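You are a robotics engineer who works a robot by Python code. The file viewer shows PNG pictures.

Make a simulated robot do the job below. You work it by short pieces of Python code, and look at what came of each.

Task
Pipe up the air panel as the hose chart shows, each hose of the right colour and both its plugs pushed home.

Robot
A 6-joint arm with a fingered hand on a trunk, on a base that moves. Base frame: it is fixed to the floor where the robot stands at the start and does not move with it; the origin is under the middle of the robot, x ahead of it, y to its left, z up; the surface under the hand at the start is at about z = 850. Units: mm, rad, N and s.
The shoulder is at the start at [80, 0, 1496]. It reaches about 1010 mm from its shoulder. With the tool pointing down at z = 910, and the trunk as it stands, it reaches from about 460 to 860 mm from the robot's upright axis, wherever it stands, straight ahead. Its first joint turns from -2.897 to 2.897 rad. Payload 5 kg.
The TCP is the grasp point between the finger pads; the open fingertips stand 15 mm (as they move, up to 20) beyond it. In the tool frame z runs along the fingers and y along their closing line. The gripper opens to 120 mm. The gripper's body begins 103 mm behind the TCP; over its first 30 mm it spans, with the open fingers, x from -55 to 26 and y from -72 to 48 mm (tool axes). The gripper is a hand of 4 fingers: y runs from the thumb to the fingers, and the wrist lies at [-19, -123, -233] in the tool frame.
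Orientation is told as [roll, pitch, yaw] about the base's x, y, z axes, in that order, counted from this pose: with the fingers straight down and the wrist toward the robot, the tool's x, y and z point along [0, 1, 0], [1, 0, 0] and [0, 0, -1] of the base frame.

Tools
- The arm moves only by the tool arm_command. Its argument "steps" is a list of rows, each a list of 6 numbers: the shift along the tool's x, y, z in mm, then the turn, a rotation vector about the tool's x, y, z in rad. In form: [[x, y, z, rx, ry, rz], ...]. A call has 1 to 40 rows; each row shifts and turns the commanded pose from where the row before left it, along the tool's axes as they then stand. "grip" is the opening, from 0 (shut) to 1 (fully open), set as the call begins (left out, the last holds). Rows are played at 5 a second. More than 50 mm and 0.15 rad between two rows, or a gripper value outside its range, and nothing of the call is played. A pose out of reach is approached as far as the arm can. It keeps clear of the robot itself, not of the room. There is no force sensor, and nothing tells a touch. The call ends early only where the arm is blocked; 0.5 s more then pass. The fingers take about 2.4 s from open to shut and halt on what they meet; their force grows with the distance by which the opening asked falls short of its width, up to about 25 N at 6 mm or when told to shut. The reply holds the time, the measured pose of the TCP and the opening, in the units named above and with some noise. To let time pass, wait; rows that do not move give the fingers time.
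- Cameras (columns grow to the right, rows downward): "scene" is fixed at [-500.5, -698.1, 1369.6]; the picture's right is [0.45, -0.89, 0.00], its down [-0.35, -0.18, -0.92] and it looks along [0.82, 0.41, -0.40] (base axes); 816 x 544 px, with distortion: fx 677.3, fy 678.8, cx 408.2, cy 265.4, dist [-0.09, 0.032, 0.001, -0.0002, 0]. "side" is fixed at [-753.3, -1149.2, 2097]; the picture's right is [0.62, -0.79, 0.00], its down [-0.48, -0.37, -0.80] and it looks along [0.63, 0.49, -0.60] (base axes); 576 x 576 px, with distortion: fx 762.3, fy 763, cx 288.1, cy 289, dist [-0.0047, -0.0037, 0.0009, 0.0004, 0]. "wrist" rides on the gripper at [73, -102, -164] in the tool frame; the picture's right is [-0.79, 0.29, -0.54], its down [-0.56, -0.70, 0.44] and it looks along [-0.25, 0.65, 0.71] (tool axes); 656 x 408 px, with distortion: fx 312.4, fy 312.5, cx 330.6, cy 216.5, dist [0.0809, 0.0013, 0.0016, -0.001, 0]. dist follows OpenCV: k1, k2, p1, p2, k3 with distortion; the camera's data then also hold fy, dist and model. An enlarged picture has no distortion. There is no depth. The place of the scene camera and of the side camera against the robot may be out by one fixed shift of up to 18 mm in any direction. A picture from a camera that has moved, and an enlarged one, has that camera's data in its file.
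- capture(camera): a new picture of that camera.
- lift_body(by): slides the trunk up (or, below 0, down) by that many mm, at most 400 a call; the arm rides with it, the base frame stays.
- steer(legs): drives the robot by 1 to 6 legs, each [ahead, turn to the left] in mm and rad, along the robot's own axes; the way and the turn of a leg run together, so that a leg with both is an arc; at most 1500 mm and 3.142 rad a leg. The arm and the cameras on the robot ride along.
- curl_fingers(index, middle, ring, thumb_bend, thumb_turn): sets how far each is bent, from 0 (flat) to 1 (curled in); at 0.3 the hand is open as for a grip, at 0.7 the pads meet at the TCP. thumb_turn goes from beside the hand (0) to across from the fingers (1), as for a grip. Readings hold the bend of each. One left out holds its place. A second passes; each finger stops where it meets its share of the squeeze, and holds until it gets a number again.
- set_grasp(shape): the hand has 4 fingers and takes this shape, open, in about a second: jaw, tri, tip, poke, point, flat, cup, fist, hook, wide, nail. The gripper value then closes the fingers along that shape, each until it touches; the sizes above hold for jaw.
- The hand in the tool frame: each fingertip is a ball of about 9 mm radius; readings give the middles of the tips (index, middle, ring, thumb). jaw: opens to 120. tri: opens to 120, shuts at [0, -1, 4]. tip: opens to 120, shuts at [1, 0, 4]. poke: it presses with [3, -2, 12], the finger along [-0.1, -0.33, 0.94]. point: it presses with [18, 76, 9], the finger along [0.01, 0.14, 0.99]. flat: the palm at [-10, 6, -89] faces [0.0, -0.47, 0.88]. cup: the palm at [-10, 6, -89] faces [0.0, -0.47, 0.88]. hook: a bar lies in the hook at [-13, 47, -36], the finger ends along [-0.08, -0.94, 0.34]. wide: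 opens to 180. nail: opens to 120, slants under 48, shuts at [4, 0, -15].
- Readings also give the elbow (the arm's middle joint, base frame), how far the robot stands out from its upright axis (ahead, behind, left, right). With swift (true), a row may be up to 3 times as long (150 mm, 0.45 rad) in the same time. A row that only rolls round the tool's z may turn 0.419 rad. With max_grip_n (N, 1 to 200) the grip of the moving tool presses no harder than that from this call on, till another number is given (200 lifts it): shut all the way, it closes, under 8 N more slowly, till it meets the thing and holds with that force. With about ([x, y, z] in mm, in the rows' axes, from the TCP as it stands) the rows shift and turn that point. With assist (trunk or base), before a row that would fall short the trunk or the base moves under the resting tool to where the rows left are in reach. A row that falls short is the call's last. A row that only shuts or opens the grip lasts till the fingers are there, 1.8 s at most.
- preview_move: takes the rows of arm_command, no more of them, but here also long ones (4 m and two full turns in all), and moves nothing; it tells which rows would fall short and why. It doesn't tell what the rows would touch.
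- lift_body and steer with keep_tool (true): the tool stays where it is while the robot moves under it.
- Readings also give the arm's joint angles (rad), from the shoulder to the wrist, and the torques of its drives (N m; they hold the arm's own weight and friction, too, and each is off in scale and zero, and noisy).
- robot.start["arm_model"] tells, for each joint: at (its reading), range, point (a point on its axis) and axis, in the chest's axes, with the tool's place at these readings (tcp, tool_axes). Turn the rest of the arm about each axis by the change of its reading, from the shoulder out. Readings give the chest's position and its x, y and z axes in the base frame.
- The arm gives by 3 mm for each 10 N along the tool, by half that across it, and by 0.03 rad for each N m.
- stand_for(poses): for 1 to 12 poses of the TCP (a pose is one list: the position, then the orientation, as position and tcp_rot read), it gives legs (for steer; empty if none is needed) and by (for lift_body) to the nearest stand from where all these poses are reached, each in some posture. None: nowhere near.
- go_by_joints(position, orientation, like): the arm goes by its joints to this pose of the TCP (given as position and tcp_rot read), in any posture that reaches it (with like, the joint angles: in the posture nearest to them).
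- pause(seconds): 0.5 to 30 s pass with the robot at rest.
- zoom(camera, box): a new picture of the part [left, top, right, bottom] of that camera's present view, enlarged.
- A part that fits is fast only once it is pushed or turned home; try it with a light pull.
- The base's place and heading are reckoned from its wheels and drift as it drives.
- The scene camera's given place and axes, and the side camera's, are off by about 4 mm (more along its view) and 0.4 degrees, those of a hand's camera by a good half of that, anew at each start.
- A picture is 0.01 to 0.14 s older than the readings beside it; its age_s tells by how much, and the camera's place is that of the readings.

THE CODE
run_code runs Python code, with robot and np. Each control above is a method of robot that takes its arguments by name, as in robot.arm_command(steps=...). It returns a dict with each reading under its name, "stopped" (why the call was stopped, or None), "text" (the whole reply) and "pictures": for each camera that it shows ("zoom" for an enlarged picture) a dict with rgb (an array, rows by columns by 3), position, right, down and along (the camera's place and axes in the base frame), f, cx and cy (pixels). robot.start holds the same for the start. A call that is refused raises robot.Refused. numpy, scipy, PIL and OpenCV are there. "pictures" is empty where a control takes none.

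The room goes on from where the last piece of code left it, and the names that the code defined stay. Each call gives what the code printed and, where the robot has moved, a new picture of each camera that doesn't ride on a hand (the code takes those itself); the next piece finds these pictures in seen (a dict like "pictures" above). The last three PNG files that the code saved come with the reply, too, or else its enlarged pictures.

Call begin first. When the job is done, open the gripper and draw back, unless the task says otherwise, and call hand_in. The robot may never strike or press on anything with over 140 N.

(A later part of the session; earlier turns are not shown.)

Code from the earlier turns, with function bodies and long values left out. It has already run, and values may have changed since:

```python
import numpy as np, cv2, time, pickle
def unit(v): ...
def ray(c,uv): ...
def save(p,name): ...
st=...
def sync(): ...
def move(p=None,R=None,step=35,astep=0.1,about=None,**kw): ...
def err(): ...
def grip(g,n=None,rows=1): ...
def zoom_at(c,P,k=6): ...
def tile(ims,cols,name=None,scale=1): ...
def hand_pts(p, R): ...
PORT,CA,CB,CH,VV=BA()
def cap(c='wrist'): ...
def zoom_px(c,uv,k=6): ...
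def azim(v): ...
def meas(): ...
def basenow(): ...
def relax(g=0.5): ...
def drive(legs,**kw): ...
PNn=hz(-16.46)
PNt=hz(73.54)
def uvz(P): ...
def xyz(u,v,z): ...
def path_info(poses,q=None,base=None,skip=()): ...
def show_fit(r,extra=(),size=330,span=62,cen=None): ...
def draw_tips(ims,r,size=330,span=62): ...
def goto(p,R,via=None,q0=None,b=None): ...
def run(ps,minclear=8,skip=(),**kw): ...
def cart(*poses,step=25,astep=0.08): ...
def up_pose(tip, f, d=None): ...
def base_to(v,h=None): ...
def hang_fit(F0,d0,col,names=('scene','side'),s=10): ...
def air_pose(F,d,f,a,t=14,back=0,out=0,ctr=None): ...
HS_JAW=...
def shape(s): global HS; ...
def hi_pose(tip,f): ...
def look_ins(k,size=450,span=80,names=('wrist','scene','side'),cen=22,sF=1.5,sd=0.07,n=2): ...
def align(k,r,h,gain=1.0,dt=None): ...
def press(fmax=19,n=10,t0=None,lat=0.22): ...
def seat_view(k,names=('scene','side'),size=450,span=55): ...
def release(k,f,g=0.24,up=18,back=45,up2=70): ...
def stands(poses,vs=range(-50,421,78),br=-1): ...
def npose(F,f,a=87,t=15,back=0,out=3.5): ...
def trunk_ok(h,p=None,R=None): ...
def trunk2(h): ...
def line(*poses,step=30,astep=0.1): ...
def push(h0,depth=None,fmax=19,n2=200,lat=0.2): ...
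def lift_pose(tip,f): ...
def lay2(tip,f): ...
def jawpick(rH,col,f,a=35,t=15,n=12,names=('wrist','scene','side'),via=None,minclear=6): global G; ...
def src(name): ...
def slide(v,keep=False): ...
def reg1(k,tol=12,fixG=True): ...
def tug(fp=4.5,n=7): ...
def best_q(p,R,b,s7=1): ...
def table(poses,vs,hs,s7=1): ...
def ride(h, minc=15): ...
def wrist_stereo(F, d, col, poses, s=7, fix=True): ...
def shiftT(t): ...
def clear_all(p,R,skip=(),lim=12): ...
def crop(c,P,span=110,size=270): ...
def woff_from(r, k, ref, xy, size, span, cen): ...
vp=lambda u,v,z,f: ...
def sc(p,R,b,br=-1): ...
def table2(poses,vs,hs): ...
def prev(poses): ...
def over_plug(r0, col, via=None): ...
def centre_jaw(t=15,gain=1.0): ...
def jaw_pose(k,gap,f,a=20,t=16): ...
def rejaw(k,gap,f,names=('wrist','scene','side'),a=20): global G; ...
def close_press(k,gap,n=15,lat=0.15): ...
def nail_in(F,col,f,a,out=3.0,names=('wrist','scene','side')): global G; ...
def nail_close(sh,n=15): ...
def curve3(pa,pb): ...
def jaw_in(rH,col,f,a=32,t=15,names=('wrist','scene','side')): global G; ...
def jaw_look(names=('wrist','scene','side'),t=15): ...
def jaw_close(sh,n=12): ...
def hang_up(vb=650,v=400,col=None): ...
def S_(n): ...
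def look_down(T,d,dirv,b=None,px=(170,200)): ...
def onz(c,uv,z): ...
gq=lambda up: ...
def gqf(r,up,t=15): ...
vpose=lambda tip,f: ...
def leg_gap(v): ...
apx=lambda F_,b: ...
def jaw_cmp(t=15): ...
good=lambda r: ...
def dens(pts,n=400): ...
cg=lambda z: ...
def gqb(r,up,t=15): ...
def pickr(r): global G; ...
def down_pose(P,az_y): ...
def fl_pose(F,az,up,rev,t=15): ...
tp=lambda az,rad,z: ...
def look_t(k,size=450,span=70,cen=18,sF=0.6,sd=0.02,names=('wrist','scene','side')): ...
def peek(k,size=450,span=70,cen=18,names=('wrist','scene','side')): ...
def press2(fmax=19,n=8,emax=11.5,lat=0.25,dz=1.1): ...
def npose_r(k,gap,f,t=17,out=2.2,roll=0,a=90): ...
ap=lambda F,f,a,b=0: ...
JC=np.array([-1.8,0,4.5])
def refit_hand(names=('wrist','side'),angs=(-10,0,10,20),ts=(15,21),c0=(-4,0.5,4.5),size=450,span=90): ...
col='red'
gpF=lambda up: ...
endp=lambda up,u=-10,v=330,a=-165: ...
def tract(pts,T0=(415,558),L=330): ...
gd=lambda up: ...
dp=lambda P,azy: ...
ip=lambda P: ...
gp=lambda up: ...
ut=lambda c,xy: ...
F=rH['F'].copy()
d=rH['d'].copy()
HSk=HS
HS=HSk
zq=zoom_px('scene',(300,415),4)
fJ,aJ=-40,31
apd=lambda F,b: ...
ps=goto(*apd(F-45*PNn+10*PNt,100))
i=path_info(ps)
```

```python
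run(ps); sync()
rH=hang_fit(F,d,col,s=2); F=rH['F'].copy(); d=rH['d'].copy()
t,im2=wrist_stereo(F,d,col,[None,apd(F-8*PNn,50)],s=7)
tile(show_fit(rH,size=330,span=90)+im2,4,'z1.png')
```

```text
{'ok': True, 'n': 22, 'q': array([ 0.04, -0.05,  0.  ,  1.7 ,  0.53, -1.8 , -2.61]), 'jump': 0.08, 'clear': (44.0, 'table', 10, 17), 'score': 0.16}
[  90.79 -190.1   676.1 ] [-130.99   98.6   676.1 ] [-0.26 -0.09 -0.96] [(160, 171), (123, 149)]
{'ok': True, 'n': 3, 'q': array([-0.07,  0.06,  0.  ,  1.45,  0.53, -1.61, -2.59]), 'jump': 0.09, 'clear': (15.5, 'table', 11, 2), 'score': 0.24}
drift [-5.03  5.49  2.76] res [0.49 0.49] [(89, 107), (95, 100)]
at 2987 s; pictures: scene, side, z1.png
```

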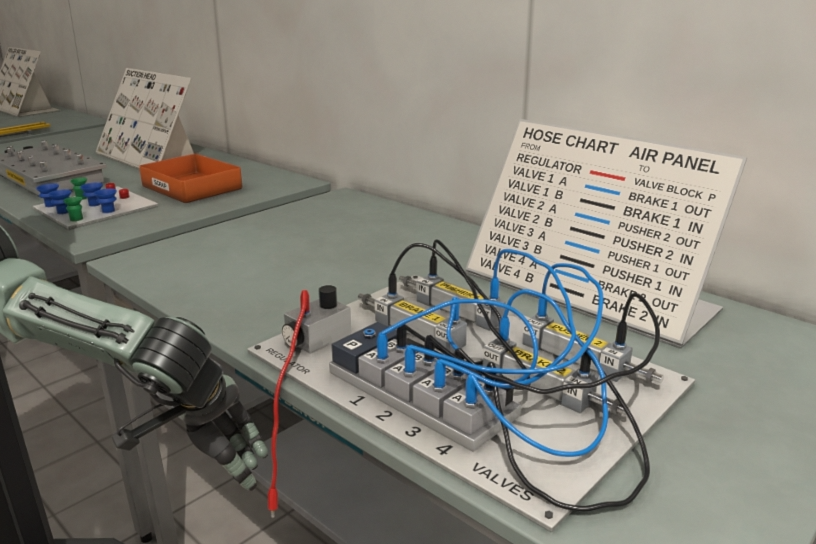

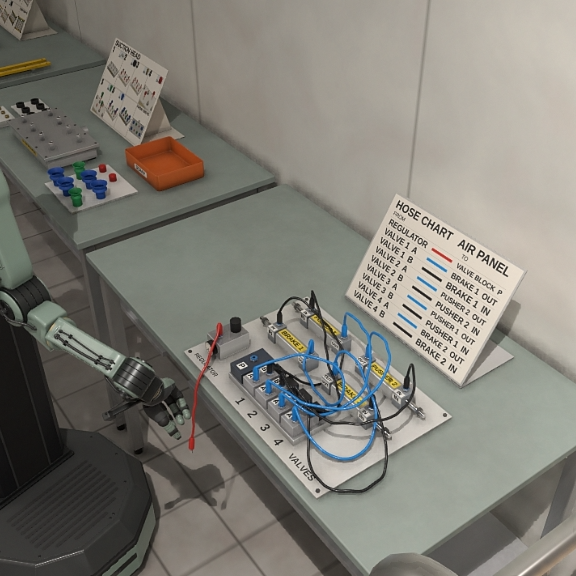

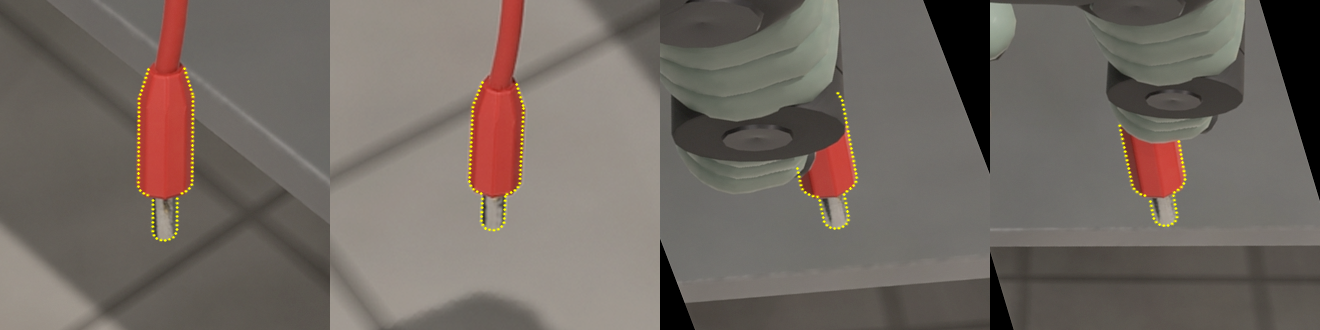

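```python
w=cap(); a_=unit(F-w['position']); t2=t-a_*t[2]/a_[2]*0.7; print(t2); shiftT(t2)
relax(0.6); move(*apd(F,22),step=12); relax(0.6); move(*apd(F,0),step=8)
p,R=meas(); G=dict(F=R.T@(F-p),d=R.T@d,col=col); print('expect',G['F']-15*unit(G['d']))
ims=jaw_look(); ims+=jaw_look(names=('wrist',))
tile(ims,4,'z1.png'); print(st.r['fingertips'],err())
```

```text
[-3.58  4.96  0.83]
expect [-1.91 -0.41  4.92]
G [ 6.18  1.47 18.99] a 31.4 yaw 3.1 [(105, 132), (45, 57), (43, 47)] w 29.6
centre [-1.62  0.67  6.2 ]
G [ 8.22 -0.16 17.41] a 31.9 yaw 2.4 [(137, 139)] w 29.6
centre [ 0.29 -0.79  4.7 ]
[[8.1, 23.1, 4.9], [-14.0, 24.2, 5.6], [-35.3, 23.6, 0.8], [-0.2, -23.9, 3.4]] [ 0.11  0.55  0.22 -2.34 -2.12 -2.29]
at 2989 s; pictures: scene, side, z1.png
```

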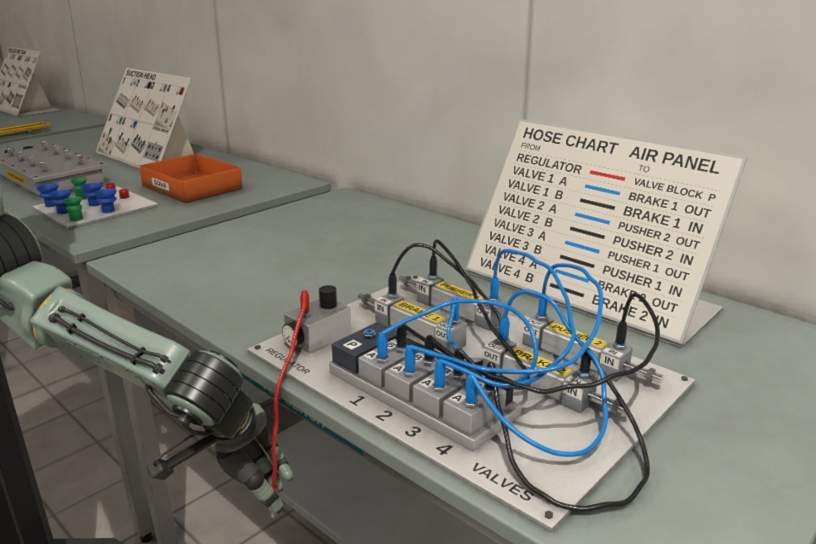

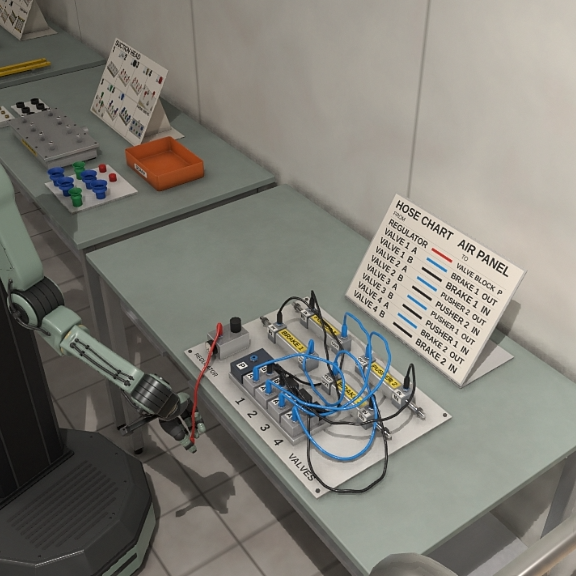

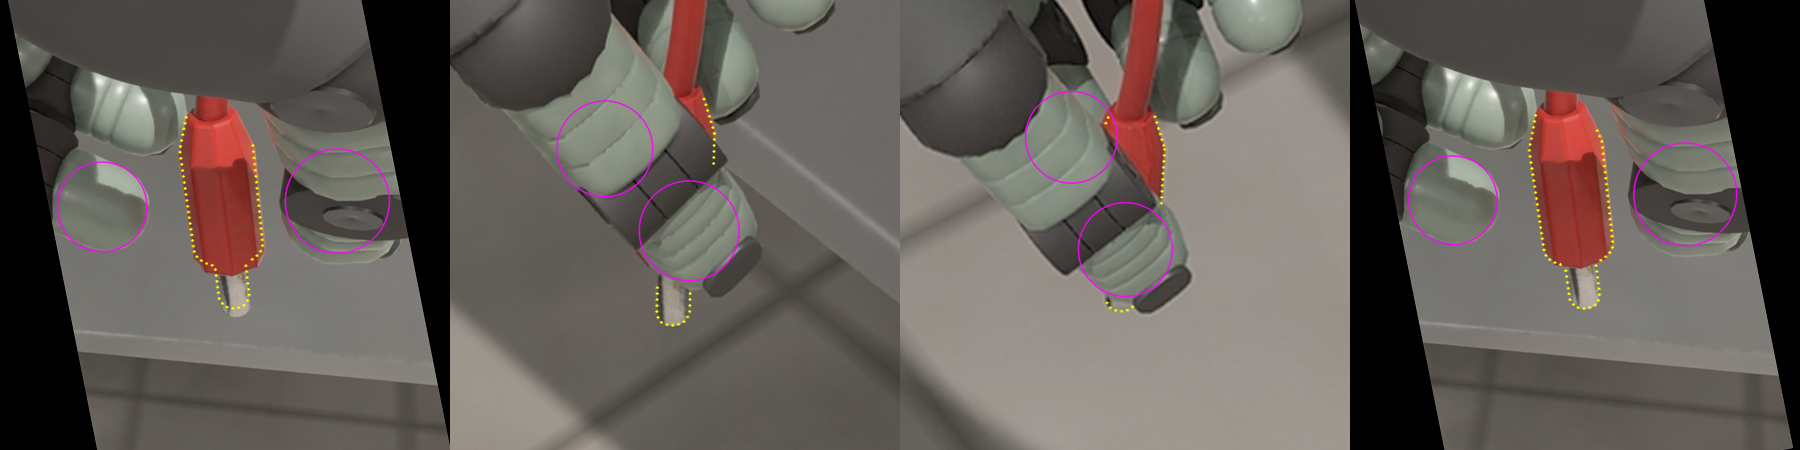

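```python
grip(0,n=5,rows=10); print(st.r['gripper_width'],st.r['fingertips'])
grip(0,n=5,rows=2); print(st.r['gripper_width'],st.r['fingertips'],st.r['bend'])
tile(refit_hand(names=('wrist',),angs=(15,25,32),ts=(15,),c0=(-0.5,0,4.5))+peek('P')[1][:0]+[zoom_at('scene',F,6)],2,'z1.png')
k='P'; bb=basenow()[:3]+(1556,)
for P_ in [(-170,100,820),(-170,100,950),(-120,80,1050),(-40,70,1080),(34,60,1030),(34,60,900)]:
    print(P_,' '.join('%d:%.2f'%(f,sc(*hi_pose(xyz(*P_),f),bb)) for f in (-30,-50,-70,-90,-110,-130,-150)))
```

```text
4.6 [[8.4, 10.2, 4.8], [-14.0, 8.2, 3.9], [-35.2, 3.0, 1.4], [0.5, -14.8, 3.7]]
4.6 [[8.4, 10.2, 4.8], [-14.0, 8.2, 3.9], [-35.2, 3.0, 1.4], [0.5, -14.8, 3.7]] [0.7, 0.69, 0.71, 0.67, 1.0]
G [ 4.7  -2.02 20.53] a 21.0 yaw -1.1 t 17.2 centre [-1.44 -1.7   4.5 ] [(70, 74)] [[8.4, 10.2, 4.8], [-14.0, 8.2, 3.9], [-35.2, 3.0, 1.4], [0.5, -14.8, 3.7]]
(-170, 100, 820) -30:0.13 -50:0.27 -70:0.46 -90:0.35 -110:0.15 -130:0.04 -150:0.06
(-170, 100, 950) -30:-0.19 -50:-0.03 -70:0.18 -90:0.34 -110:0.14 -130:0.03 -150:0.05
(-120, 80, 1050) -30:-0.28 -50:-0.10 -70:0.10 -90:0.31 -110:0.35 -130:0.31 -150:0.35
(-40, 70, 1080) -30:-0.18 -50:0.01 -70:0.20 -90:0.39 -110:0.40 -130:0.41 -150:0.46
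(34, 60, 1030) -30:-0.00 -50:0.16 -70:0.35 -90:0.52 -110:0.54 -130:0.50 -150:0.53
(34, 60, 900) -30:0.30 -50:0.43 -70:0.59 -90:0.57 -110:0.60 -130:0.57 -150:0.49
at 2992 s; pictures: scene, side, z1.png
```

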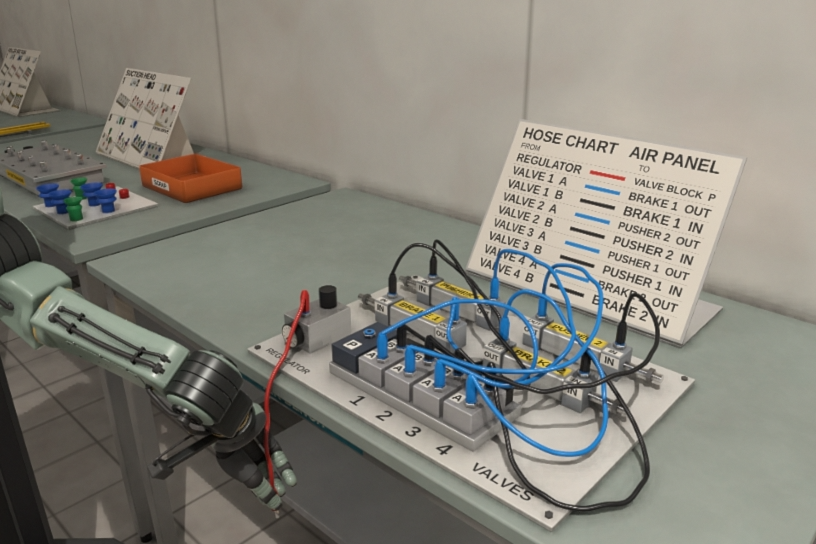

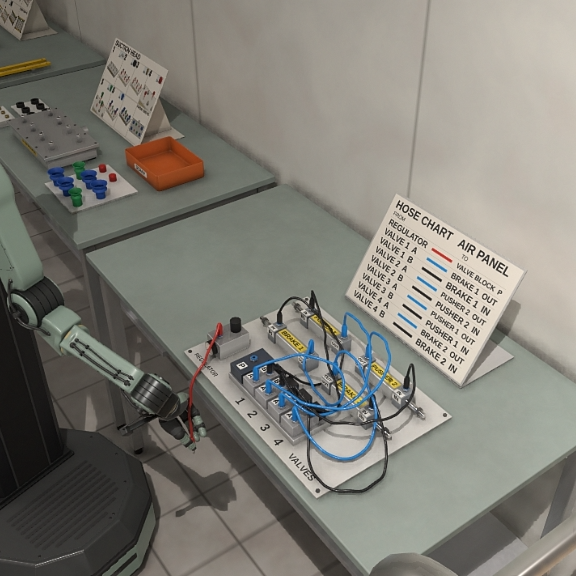

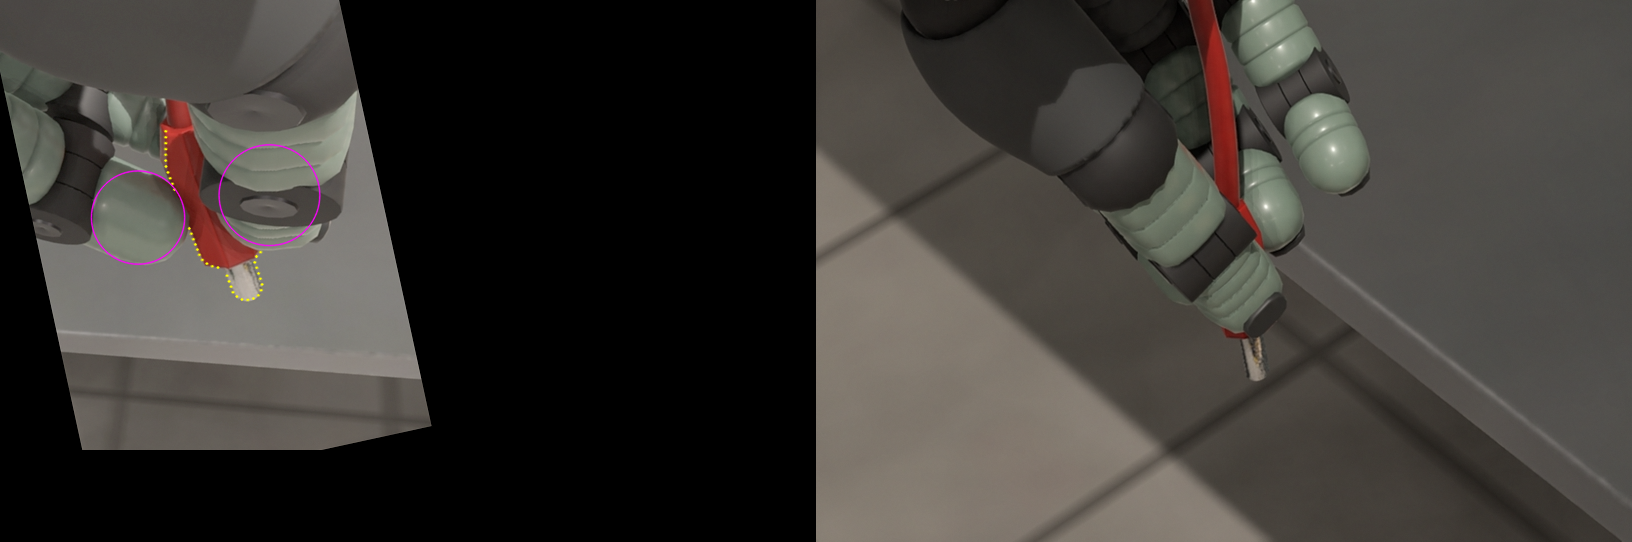

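```python
G['F']=np.array([4.7,-1.2,20.0]); G['d']=unit(np.array([np.sin(np.radians(21)),-0.01,np.cos(np.radians(21))]))
WP=[((-165,130,760),-50),((-160,180,880),-62),((-120,230,990),-82),((-40,255,1040),-110),((45,235,1060),-148),((85,160,1055),-178),((34,60,1010),-192),((34,60,901),-192)]
for bv in (545,620):
  for h in (1450,1556):
    bb=base_to(bv,h)[0]; print(bv,h,[sc(*hi_pose(xyz(*P_),f),bb) for P_,f in WP])
A_=PORT['REG']+[0,0,31]
print([(round(float(np.linalg.norm(xyz(*P_)+[0,0,45]-A_))),round((azim(A_-xyz(*P_))-f+180)%360-180)) for P_,f in WP])
for f in (-180,-192,-205): print(f,clear_all(*up_pose(PORT['P']-[0,0,14],f),skip=('P',),lim=22),sc(*up_pose(PORT['P']-[0,0,14],f),basenow()[:3]+(1556,)))
```

```text
545 1450 [0.16, 0.05, 0.06, -0.03, 0.07, 0.01, 0.1, 0.16]
545 1556 [0.38, 0.26, -0.08, 0.08, 0.32, 0.19, 0.3, 0.53]
620 1450 [0.22, 0.07, 0.1, 0.13, 0.17, 0.13, 0.24, 0.35]
620 1556 [0.3, 0.29, 0.3, 0.3, 0.42, 0.31, 0.44, 0.43]
[(232, 49), (174, 45), (168, 44), (168, 38), (172, 12), (171, -32), (162, -84), (120, -84)]
-180 [('box1', 0, 10.7), ('1A', 11, 18.0), ('1B', 9, 12.2)] 0.61
-192 [('box1', 0, 10.7), ('1A', 11, 18.8), ('1B', 9, 12.6)] 0.54
-205 [('box1', 0, 10.7), ('1A', 9, 21.9), ('1B', 2, 11.2)] 0.44
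at 2992 s; pictures: none, as the robot has not moved
```

```python
run(cart(hi_pose(xyz(-160,120,705),-46)),minclear=-8)
ride(1556); print(uvz(st.p),st.r['fingertips'])
b=basenow()
for P_ in ((-150,160,900),(-120,180,980),(-100,190,1000),(-90,210,1010),(-30,230,1040),(-20,250,1040)):
    print(P_,round(azim(A_-xyz(*P_))),' '.join('%d:%.2f'%(f,sc(*hi_pose(xyz(*P_),f),b)) for f in (-55,-65,-75,-85,-100,-115,-130)))
tile(refit_hand(names=('wrist',),angs=(21,),ts=(17,),c0=(-1.4,-1,4.5))+[zoom_at('scene',st.p+[0,0,50],3)],2,'z1.png')
```

```text
{'ok': True, 'n': 4, 'q': array([ 0.03,  0.17,  0.  ,  1.25,  0.68, -1.71, -2.53]), 'jump': 0.07, 'clear': (1.8, 'table', 11, 0), 'score': 0.26}
ride clear (26.2, 'table', 11)
[-160.79  121.05  844.7 ] [[8.4, 10.2, 4.8], [-14.4, 8.7, 5.8], [-35.2, 3.0, 1.4], [0.1, -14.8, 3.0]]
(-150, 160, 900) -10 -55:0.17 -65:0.28 -75:0.22 -85:0.10 -100:-0.05 -115:-0.15 -130:-0.18
(-120, 180, 980) -17 -55:0.06 -65:0.17 -75:0.23 -85:0.12 -100:-0.02 -115:-0.10 -130:-0.09
(-100, 190, 1000) -23 -55:0.06 -65:0.17 -75:0.25 -85:0.14 -100:0.02 -115:-0.04 -130:-0.01
(-90, 210, 1010) -34 -55:0.07 -65:0.18 -75:0.20 -85:0.10 -100:-0.01 -115:-0.05 -130:-0.00
(-30, 230, 1040) -67 -55:0.14 -65:0.25 -75:0.29 -85:0.22 -100:0.16 -115:0.16 -130:0.22
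(-20, 250, 1040) -82 -55:0.17 -65:0.29 -75:0.26 -85:0.19 -100:0.15 -115:0.17 -130:0.24
G [ 2.6  -2.09 20.62] a 17.0 yaw -2.7 t 16.9 centre [-2.31 -1.3   4.5 ] [(64, 70)] [[8.4, 10.2, 4.8], [-14.4, 8.7, 5.8], [-35.2, 3.0, 1.4], [0.1, -14.8, 3.0]]
at 2996 s; pictures: scene, side, z1.png
```

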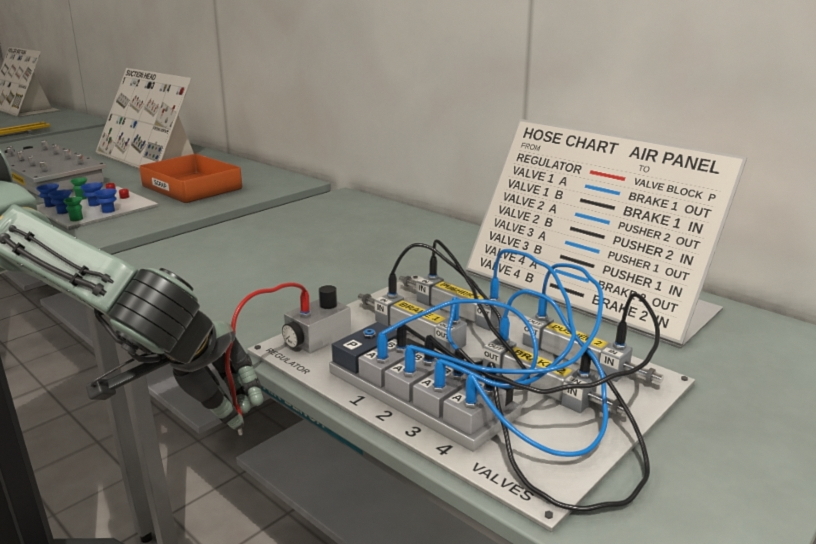

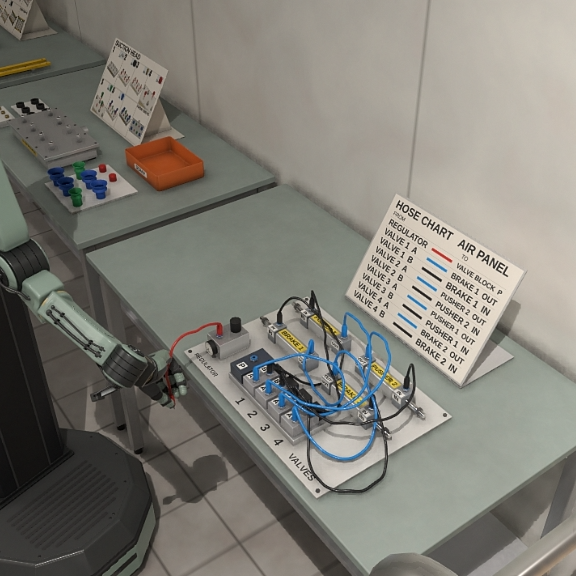

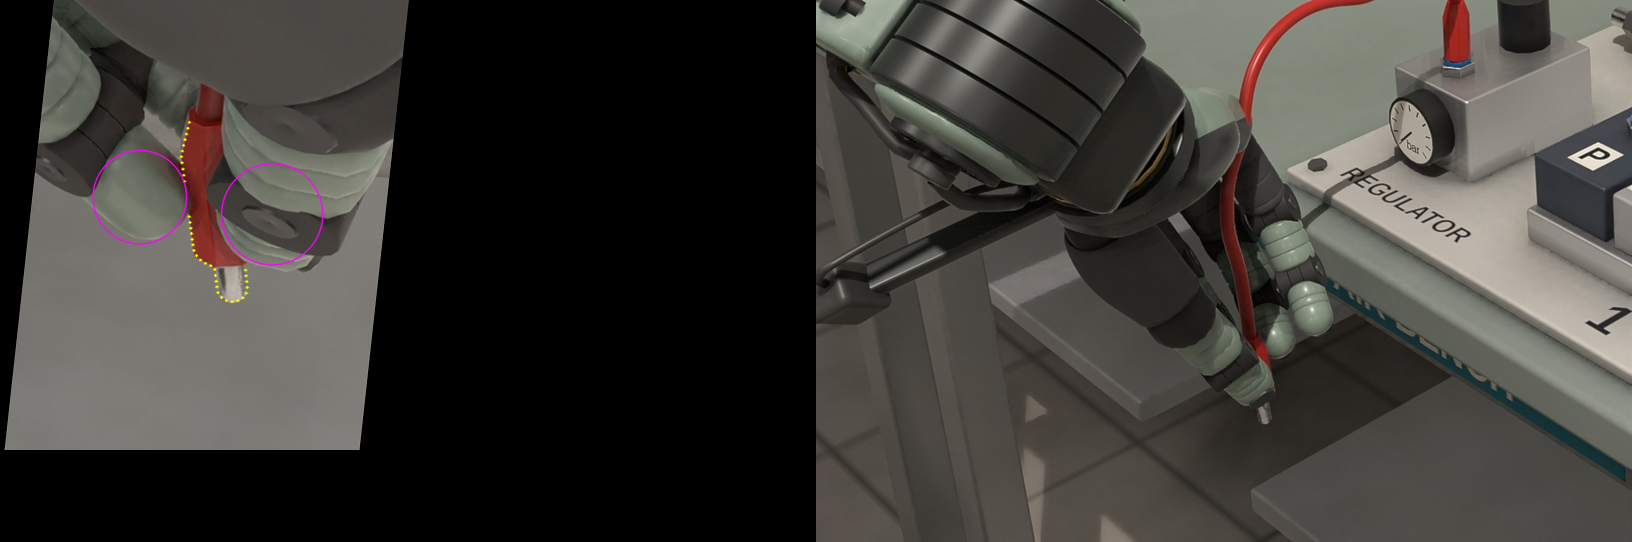

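```python
W1=[((-150,165,900),-62),((-110,195,980),-72),((-30,245,1020),-98)]
run(cart(*[hi_pose(xyz(*P_),f) for P_,f in W1],step=20))
print(st.r['fingertips'])
tile(refit_hand(names=('wrist',),angs=(19,),ts=(17,),c0=(-1.8,-1,4.5))+[zoom_at('scene',st.p+[0,0,0],3),zoom_at('side',st.p,3.5)],3,'z1.png')
```

```text
{'ok': True, 'n': 17, 'q': array([-0.57, -0.18,  0.  ,  2.25,  0.37, -1.41, -0.93]), 'jump': 0.14, 'clear': (33.4, 'table', 10, 0), 'score': 0.13}
[[8.6, 8.8, 5.7], [-14.7, 9.2, 6.3], [-35.6, 1.6, 1.5], [-0.6, -14.2, 3.7]]
G [ 2.49 -4.97 21.69] a 17.3 yaw -5.0 t 18.1 centre [-2.88 -3.39  4.5 ] [(72, 82)] [[8.6, 8.8, 5.7], [-14.7, 9.2, 6.3], [-35.6, 1.6, 1.5], [-0.6, -14.2, 3.7]]
at 3000 s; pictures: scene, side
```

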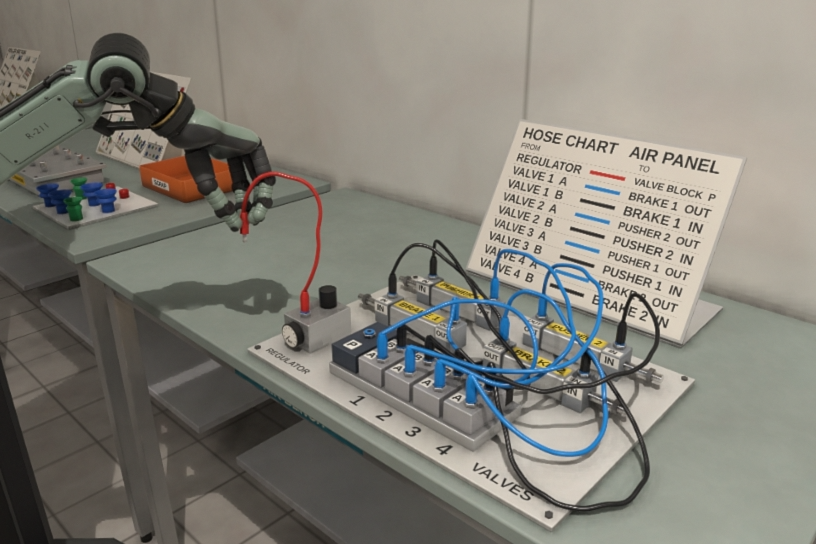

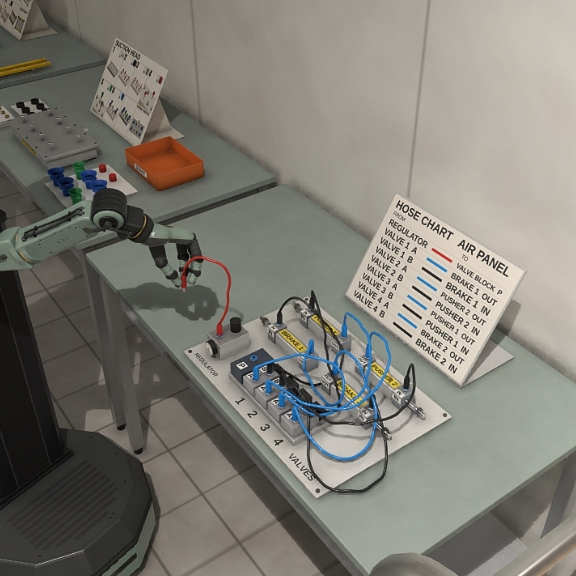

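```python
W2=[((45,235,1025),-140),((80,160,1020),-172),((36,62,990),-188)]
run(cart(*[hi_pose(xyz(*P_),f) for P_,f in W2],step=24,astep=0.11))
print(st.r['fingertips'])
t=reg1(k,tol=22,fixG=False)
ims=refit_hand(names=('wrist',),angs=(17,),ts=(17,),c0=(-2.5,-2,4.5))
tile(ims+[cap()['rgb']],2,'z1.png')
```

```text
{'ok': True, 'n': 18, 'q': array([-0.79,  0.36,  0.  ,  1.48, -0.73, -1.53,  0.71]), 'jump': 0.16, 'clear': (69.1, '1B', 0, 17), 'score': 0.16}
[[8.0, 7.8, 4.7], [-13.6, 6.8, 6.0], [-35.6, 1.6, 1.5], [0.1, -14.9, 3.4]]
port not seen
G [ 2.44 -3.17 21.2 ] a 15.0 yaw -2.5 t 17.3 centre [-2.04 -2.42  4.5 ] [(60, 60)] [[8.0, 7.8, 4.7], [-13.6, 6.8, 6.0], [-35.6, 1.6, 1.5], [0.1, -14.9, 3.4]]
at 3005 s; pictures: scene, side, z1.png
```

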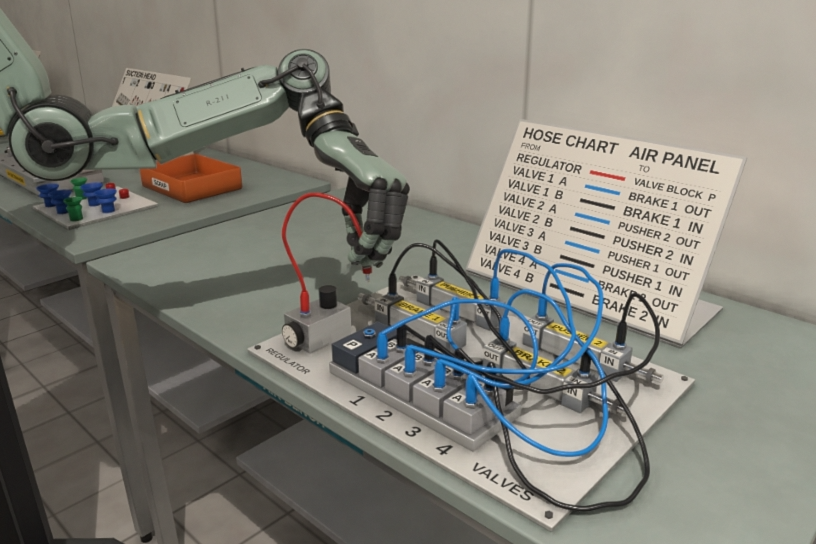

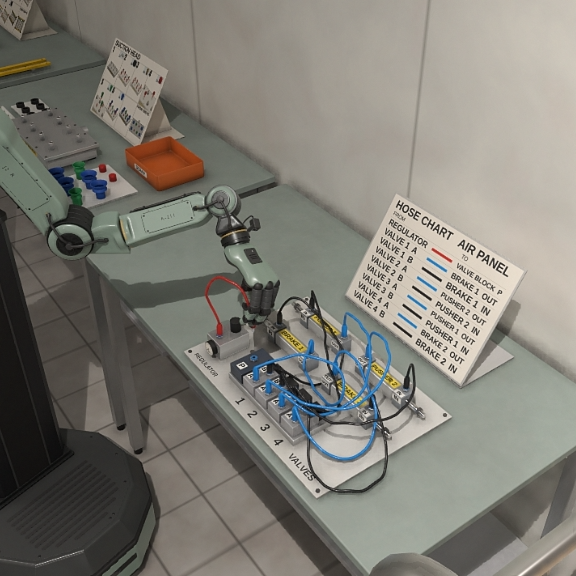

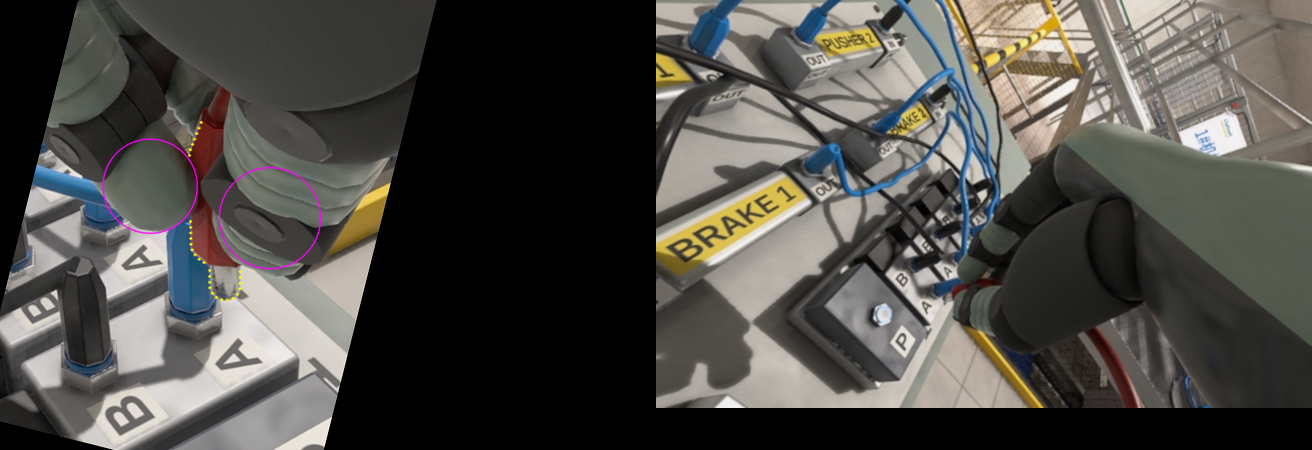

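```python
w=cap(); rr=ray(w,(226.5,314.5)); P=w['position']+rr*(PORT[k][2]-w['position'][2])/rr[2]; t=PORT[k]-P; print(t); assert np.linalg.norm(t)<15
shiftT(t)
run(cart(up_pose(PORT[k]+[0,0,33],-188),step=15),skip=(k,))
st.woff=np.zeros(3); st.wk=k
r,ims=look_ins(k,size=450,span=100,cen=30)
tile(ims,3,'z1.png'); print(st.r['fingertips'])
```

```text
[1.99 2.3  0.  ]
{'ok': True, 'n': 3, 'q': array([-0.75,  0.34,  0.  ,  1.4 , -0.67, -1.44,  0.75]), 'jump': 0.03, 'clear': (34.9, '1B', 0, 2), 'score': 0.48}
woff [0. 0. 0.] False tip-port [-1.26 -0.8  32.6 ] d [ 0.    0.05 -1.  ] [(40, 55), (55, 67), (36, 42)] G [ 0.75 -1.97 21.01] a 14.8 yaw -5.2 w 0.0
[[8.0, 7.8, 4.7], [-13.6, 6.8, 6.0], [-35.6, 1.6, 1.5], [0.1, -14.9, 3.4]]
at 3006 s; pictures: scene, side, z1.png
```

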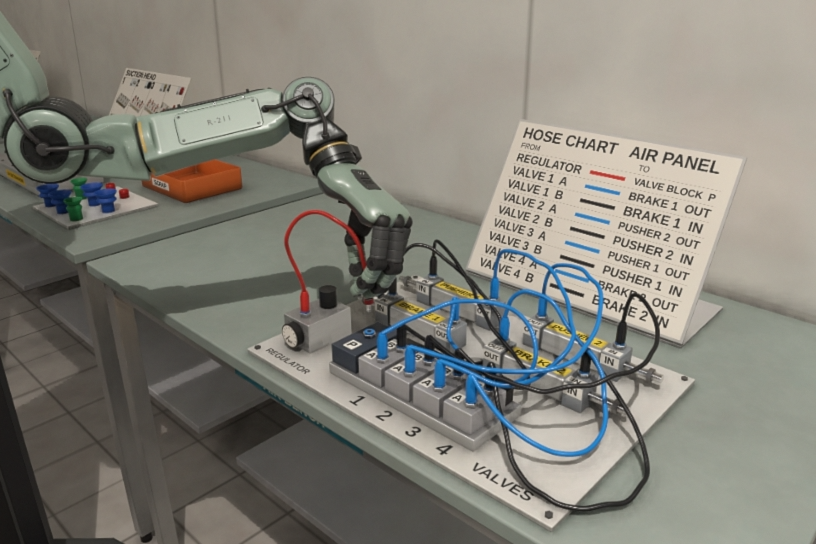

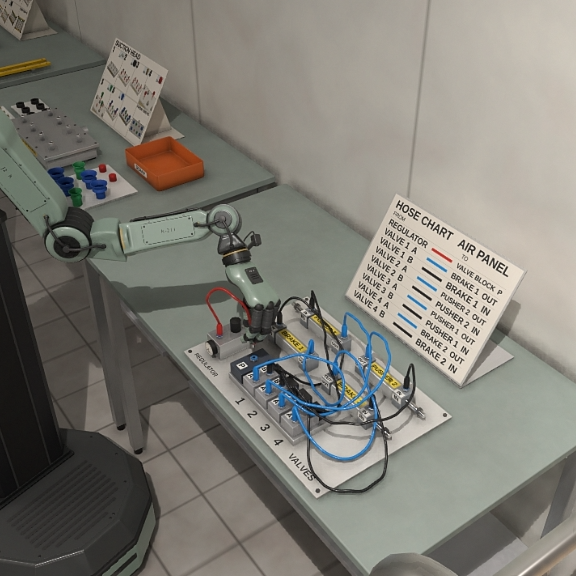

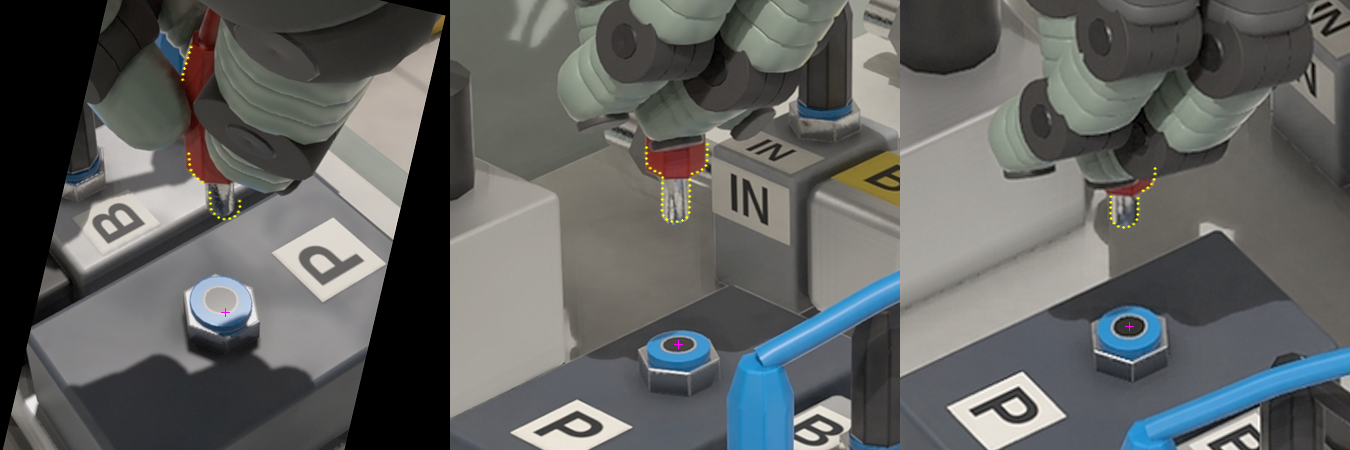

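```python
r2=woff_from(r,k,k,(221,300),450,100,30)
p,R=meas(); G['F']=R.T@(r2['F']-p); G['d']=R.T@r2['d']
align(k,r2,12,gain=0.8)
r,ims=look_ins(k,size=450,span=70,cen=18,sF=1.0,sd=0.04)
tile(ims,3,'z1.png'); print(st.r['fingertips'],err())
```

```text
off [ 1.3   1.94 -1.64] tip [ 0.13 -0.   31.1 ] [ 0.01  0.02 -1.  ] [(59, 62), (62, 71), (35, 42)]
woff [ 1.75  0.76 -1.64] True tip-port [ 0.02  1.05 11.5 ] d [-0.  0. -1.] [(58, 58), (69, 71), (26, 44)] G [ 2.47 -2.86 21.72] a 15.4 yaw -3.8 w 0.0
[[8.0, 7.8, 4.7], [-13.6, 6.8, 6.0], [-35.6, 1.6, 1.5], [0.1, -14.9, 3.4]] [-0.15  1.47 -1.04  0.36  0.7   0.1 ]
at 3007 s; pictures: scene, side, z1.png
```

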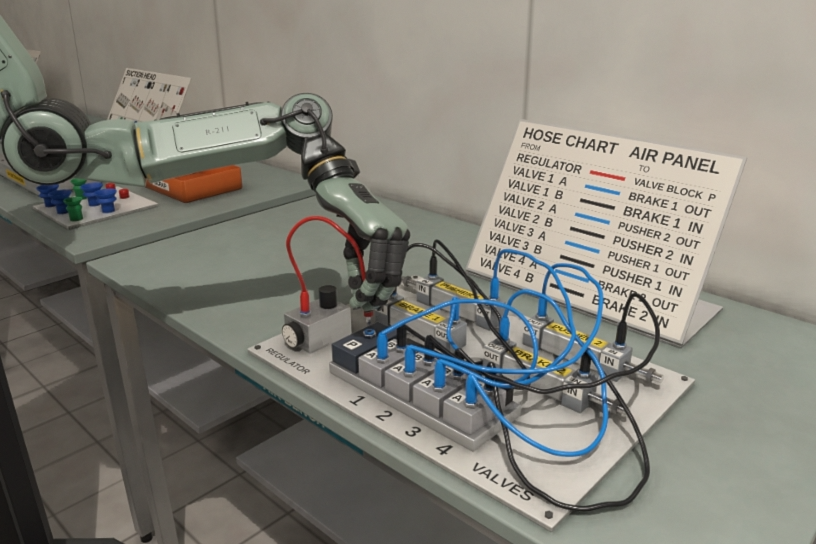

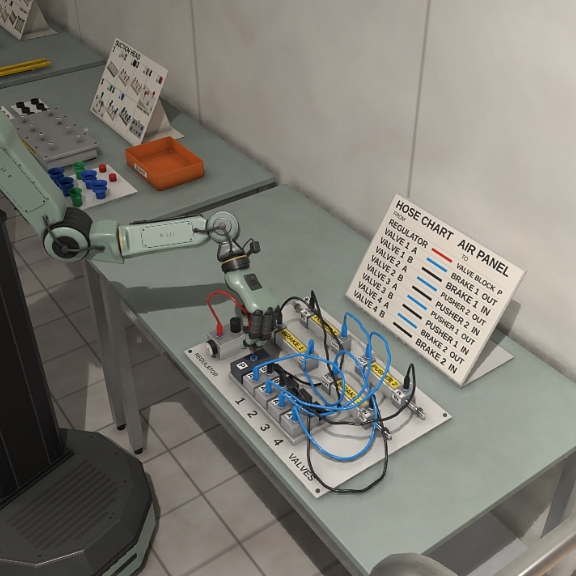

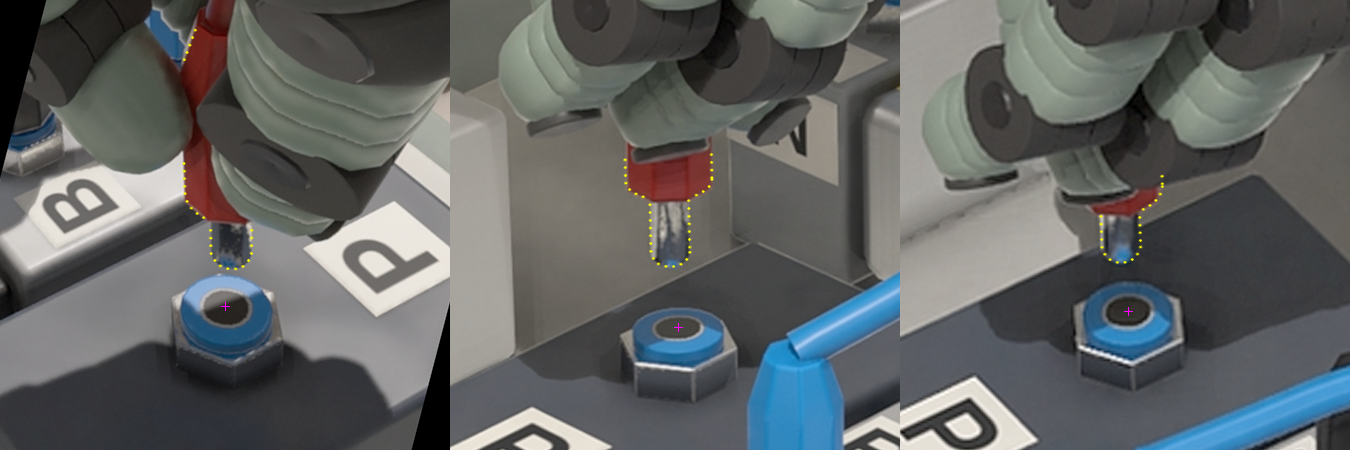

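```python
r['tip']=r['tip']-np.r_[err()[:2]*0.3,0]
align(k,r,3.8)
r,ims=look_ins(k,size=450,span=60,cen=14,sF=0.8,sd=0.03)
tile(ims,3,'z1.png'); print(st.r['fingertips'],err())
```

```text
woff [ 1.75  0.76 -1.64] False tip-port [-0.24  0.19  4.75] d [ 0.    0.02 -1.  ] [(26, 62), (62, 71), (26, 44)] G [ 2.2  -3.43 22.64] a 15.4 yaw -4.9 w 0.0
[[8.0, 7.8, 4.7], [-13.6, 6.8, 6.0], [-35.6, 1.6, 1.5], [0.1, -14.9, 3.4]] [ 0.01  0.23  0.74  3.82  0.2  -1.77]
at 3007 s; pictures: scene, side, z1.png
```

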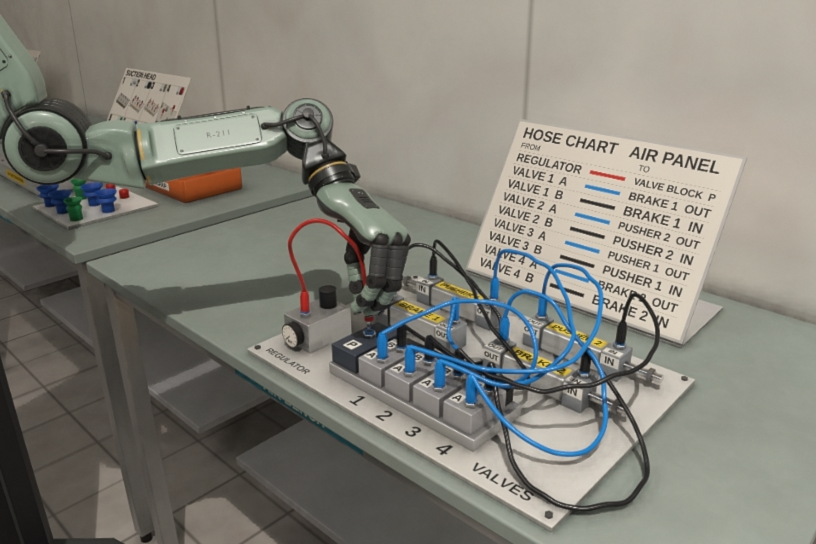

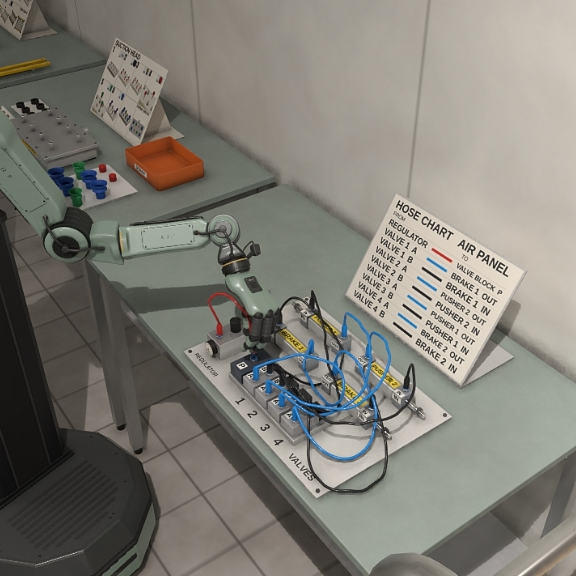

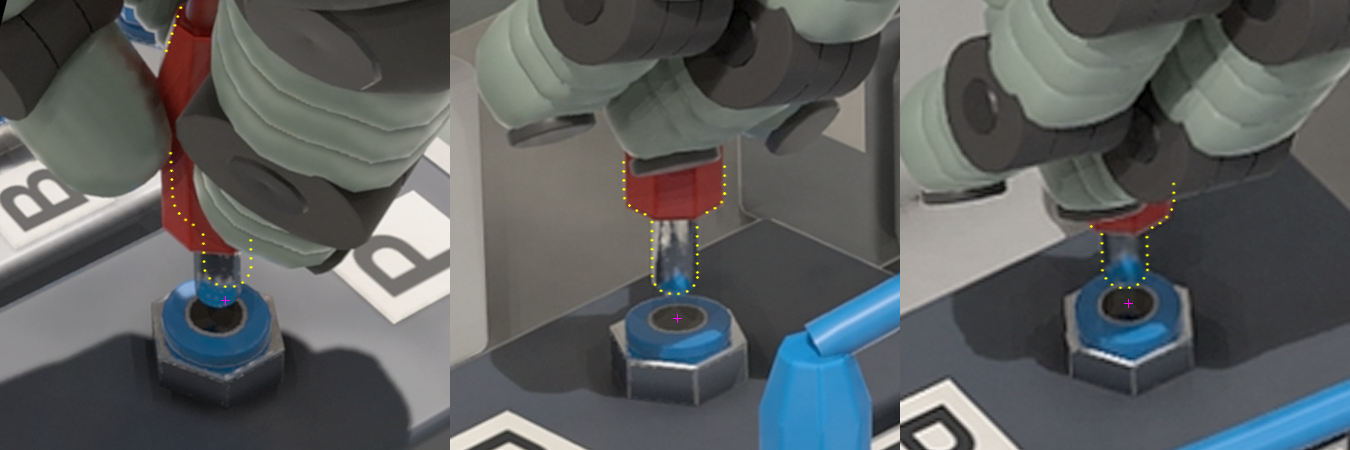

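```python
ok=push(4.5,n2=15,lat=0.15); print(ok, st.r['fingertips'],err())
cams,ims=peek(k); tile(ims,3,'z1.png')
```

```text
-2.0:-0(0,-0) 0.7:-0(-0,-0) 2.2:1(-0,-0) 3.1:2(-0,-0) 5.6:3(0,0) 6.0:4(1,1) 7.8:5(1,1) 8.1:7(1,2) 8.1:11(0,3) 8.6:13(0,2) w 0.0
False [[10.0, 4.1, 5.1], [-14.0, 6.9, 6.2], [-35.6, 1.6, 1.5], [1.1, -11.5, 4.0]] [ 0.89  1.03  8.64 -2.4  -0.94  1.37]
at 3013 s; pictures: scene, side, z1.png
```

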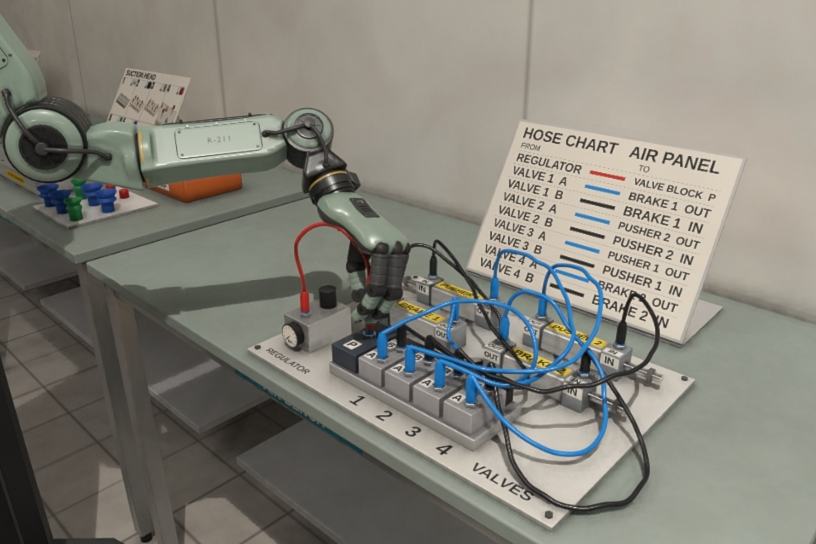

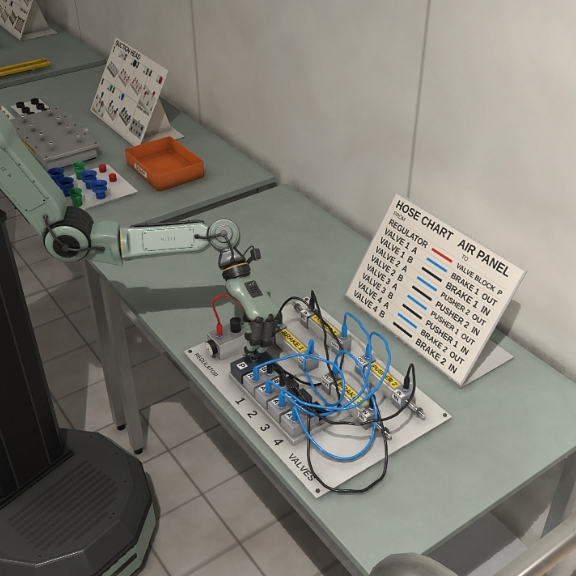

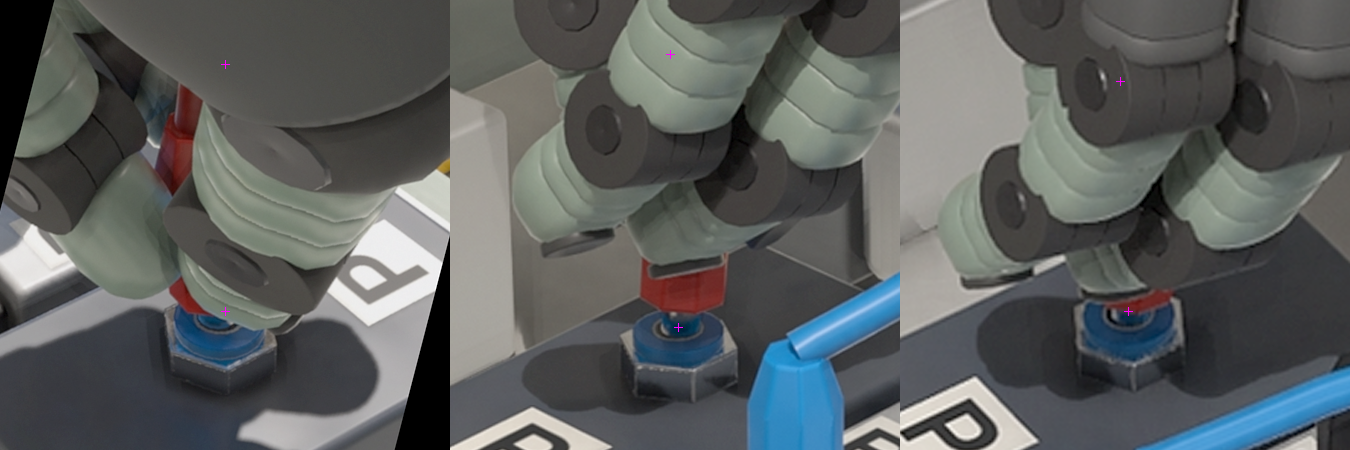

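```python
ims=rejaw(k,5.0,-188,a=18)
cams,im2=peek(k); tile(draw_tips(ims,G['r'],450,80)+im2,3,'z1.png'); print(G['r']['d'],G['r']['F']-PORT[k],st.r['fingertips'])
```

```text
G [ 1.02  2.24 17.51] a 18.9 yaw -4.0 [(94, 124), (45, 57), (15, 15)] w 26.4
centre [-4.16  3.36  2.42]
[ 0.03  0.07 -1.  ] [-0.89 -0.76  6.84] [[8.2, 22.5, 5.0], [-14.2, 23.6, 5.1], [-34.7, 22.7, 0.1], [-0.1, -24.3, 3.8]]
at 3017 s; pictures: scene, side, z1.png
```

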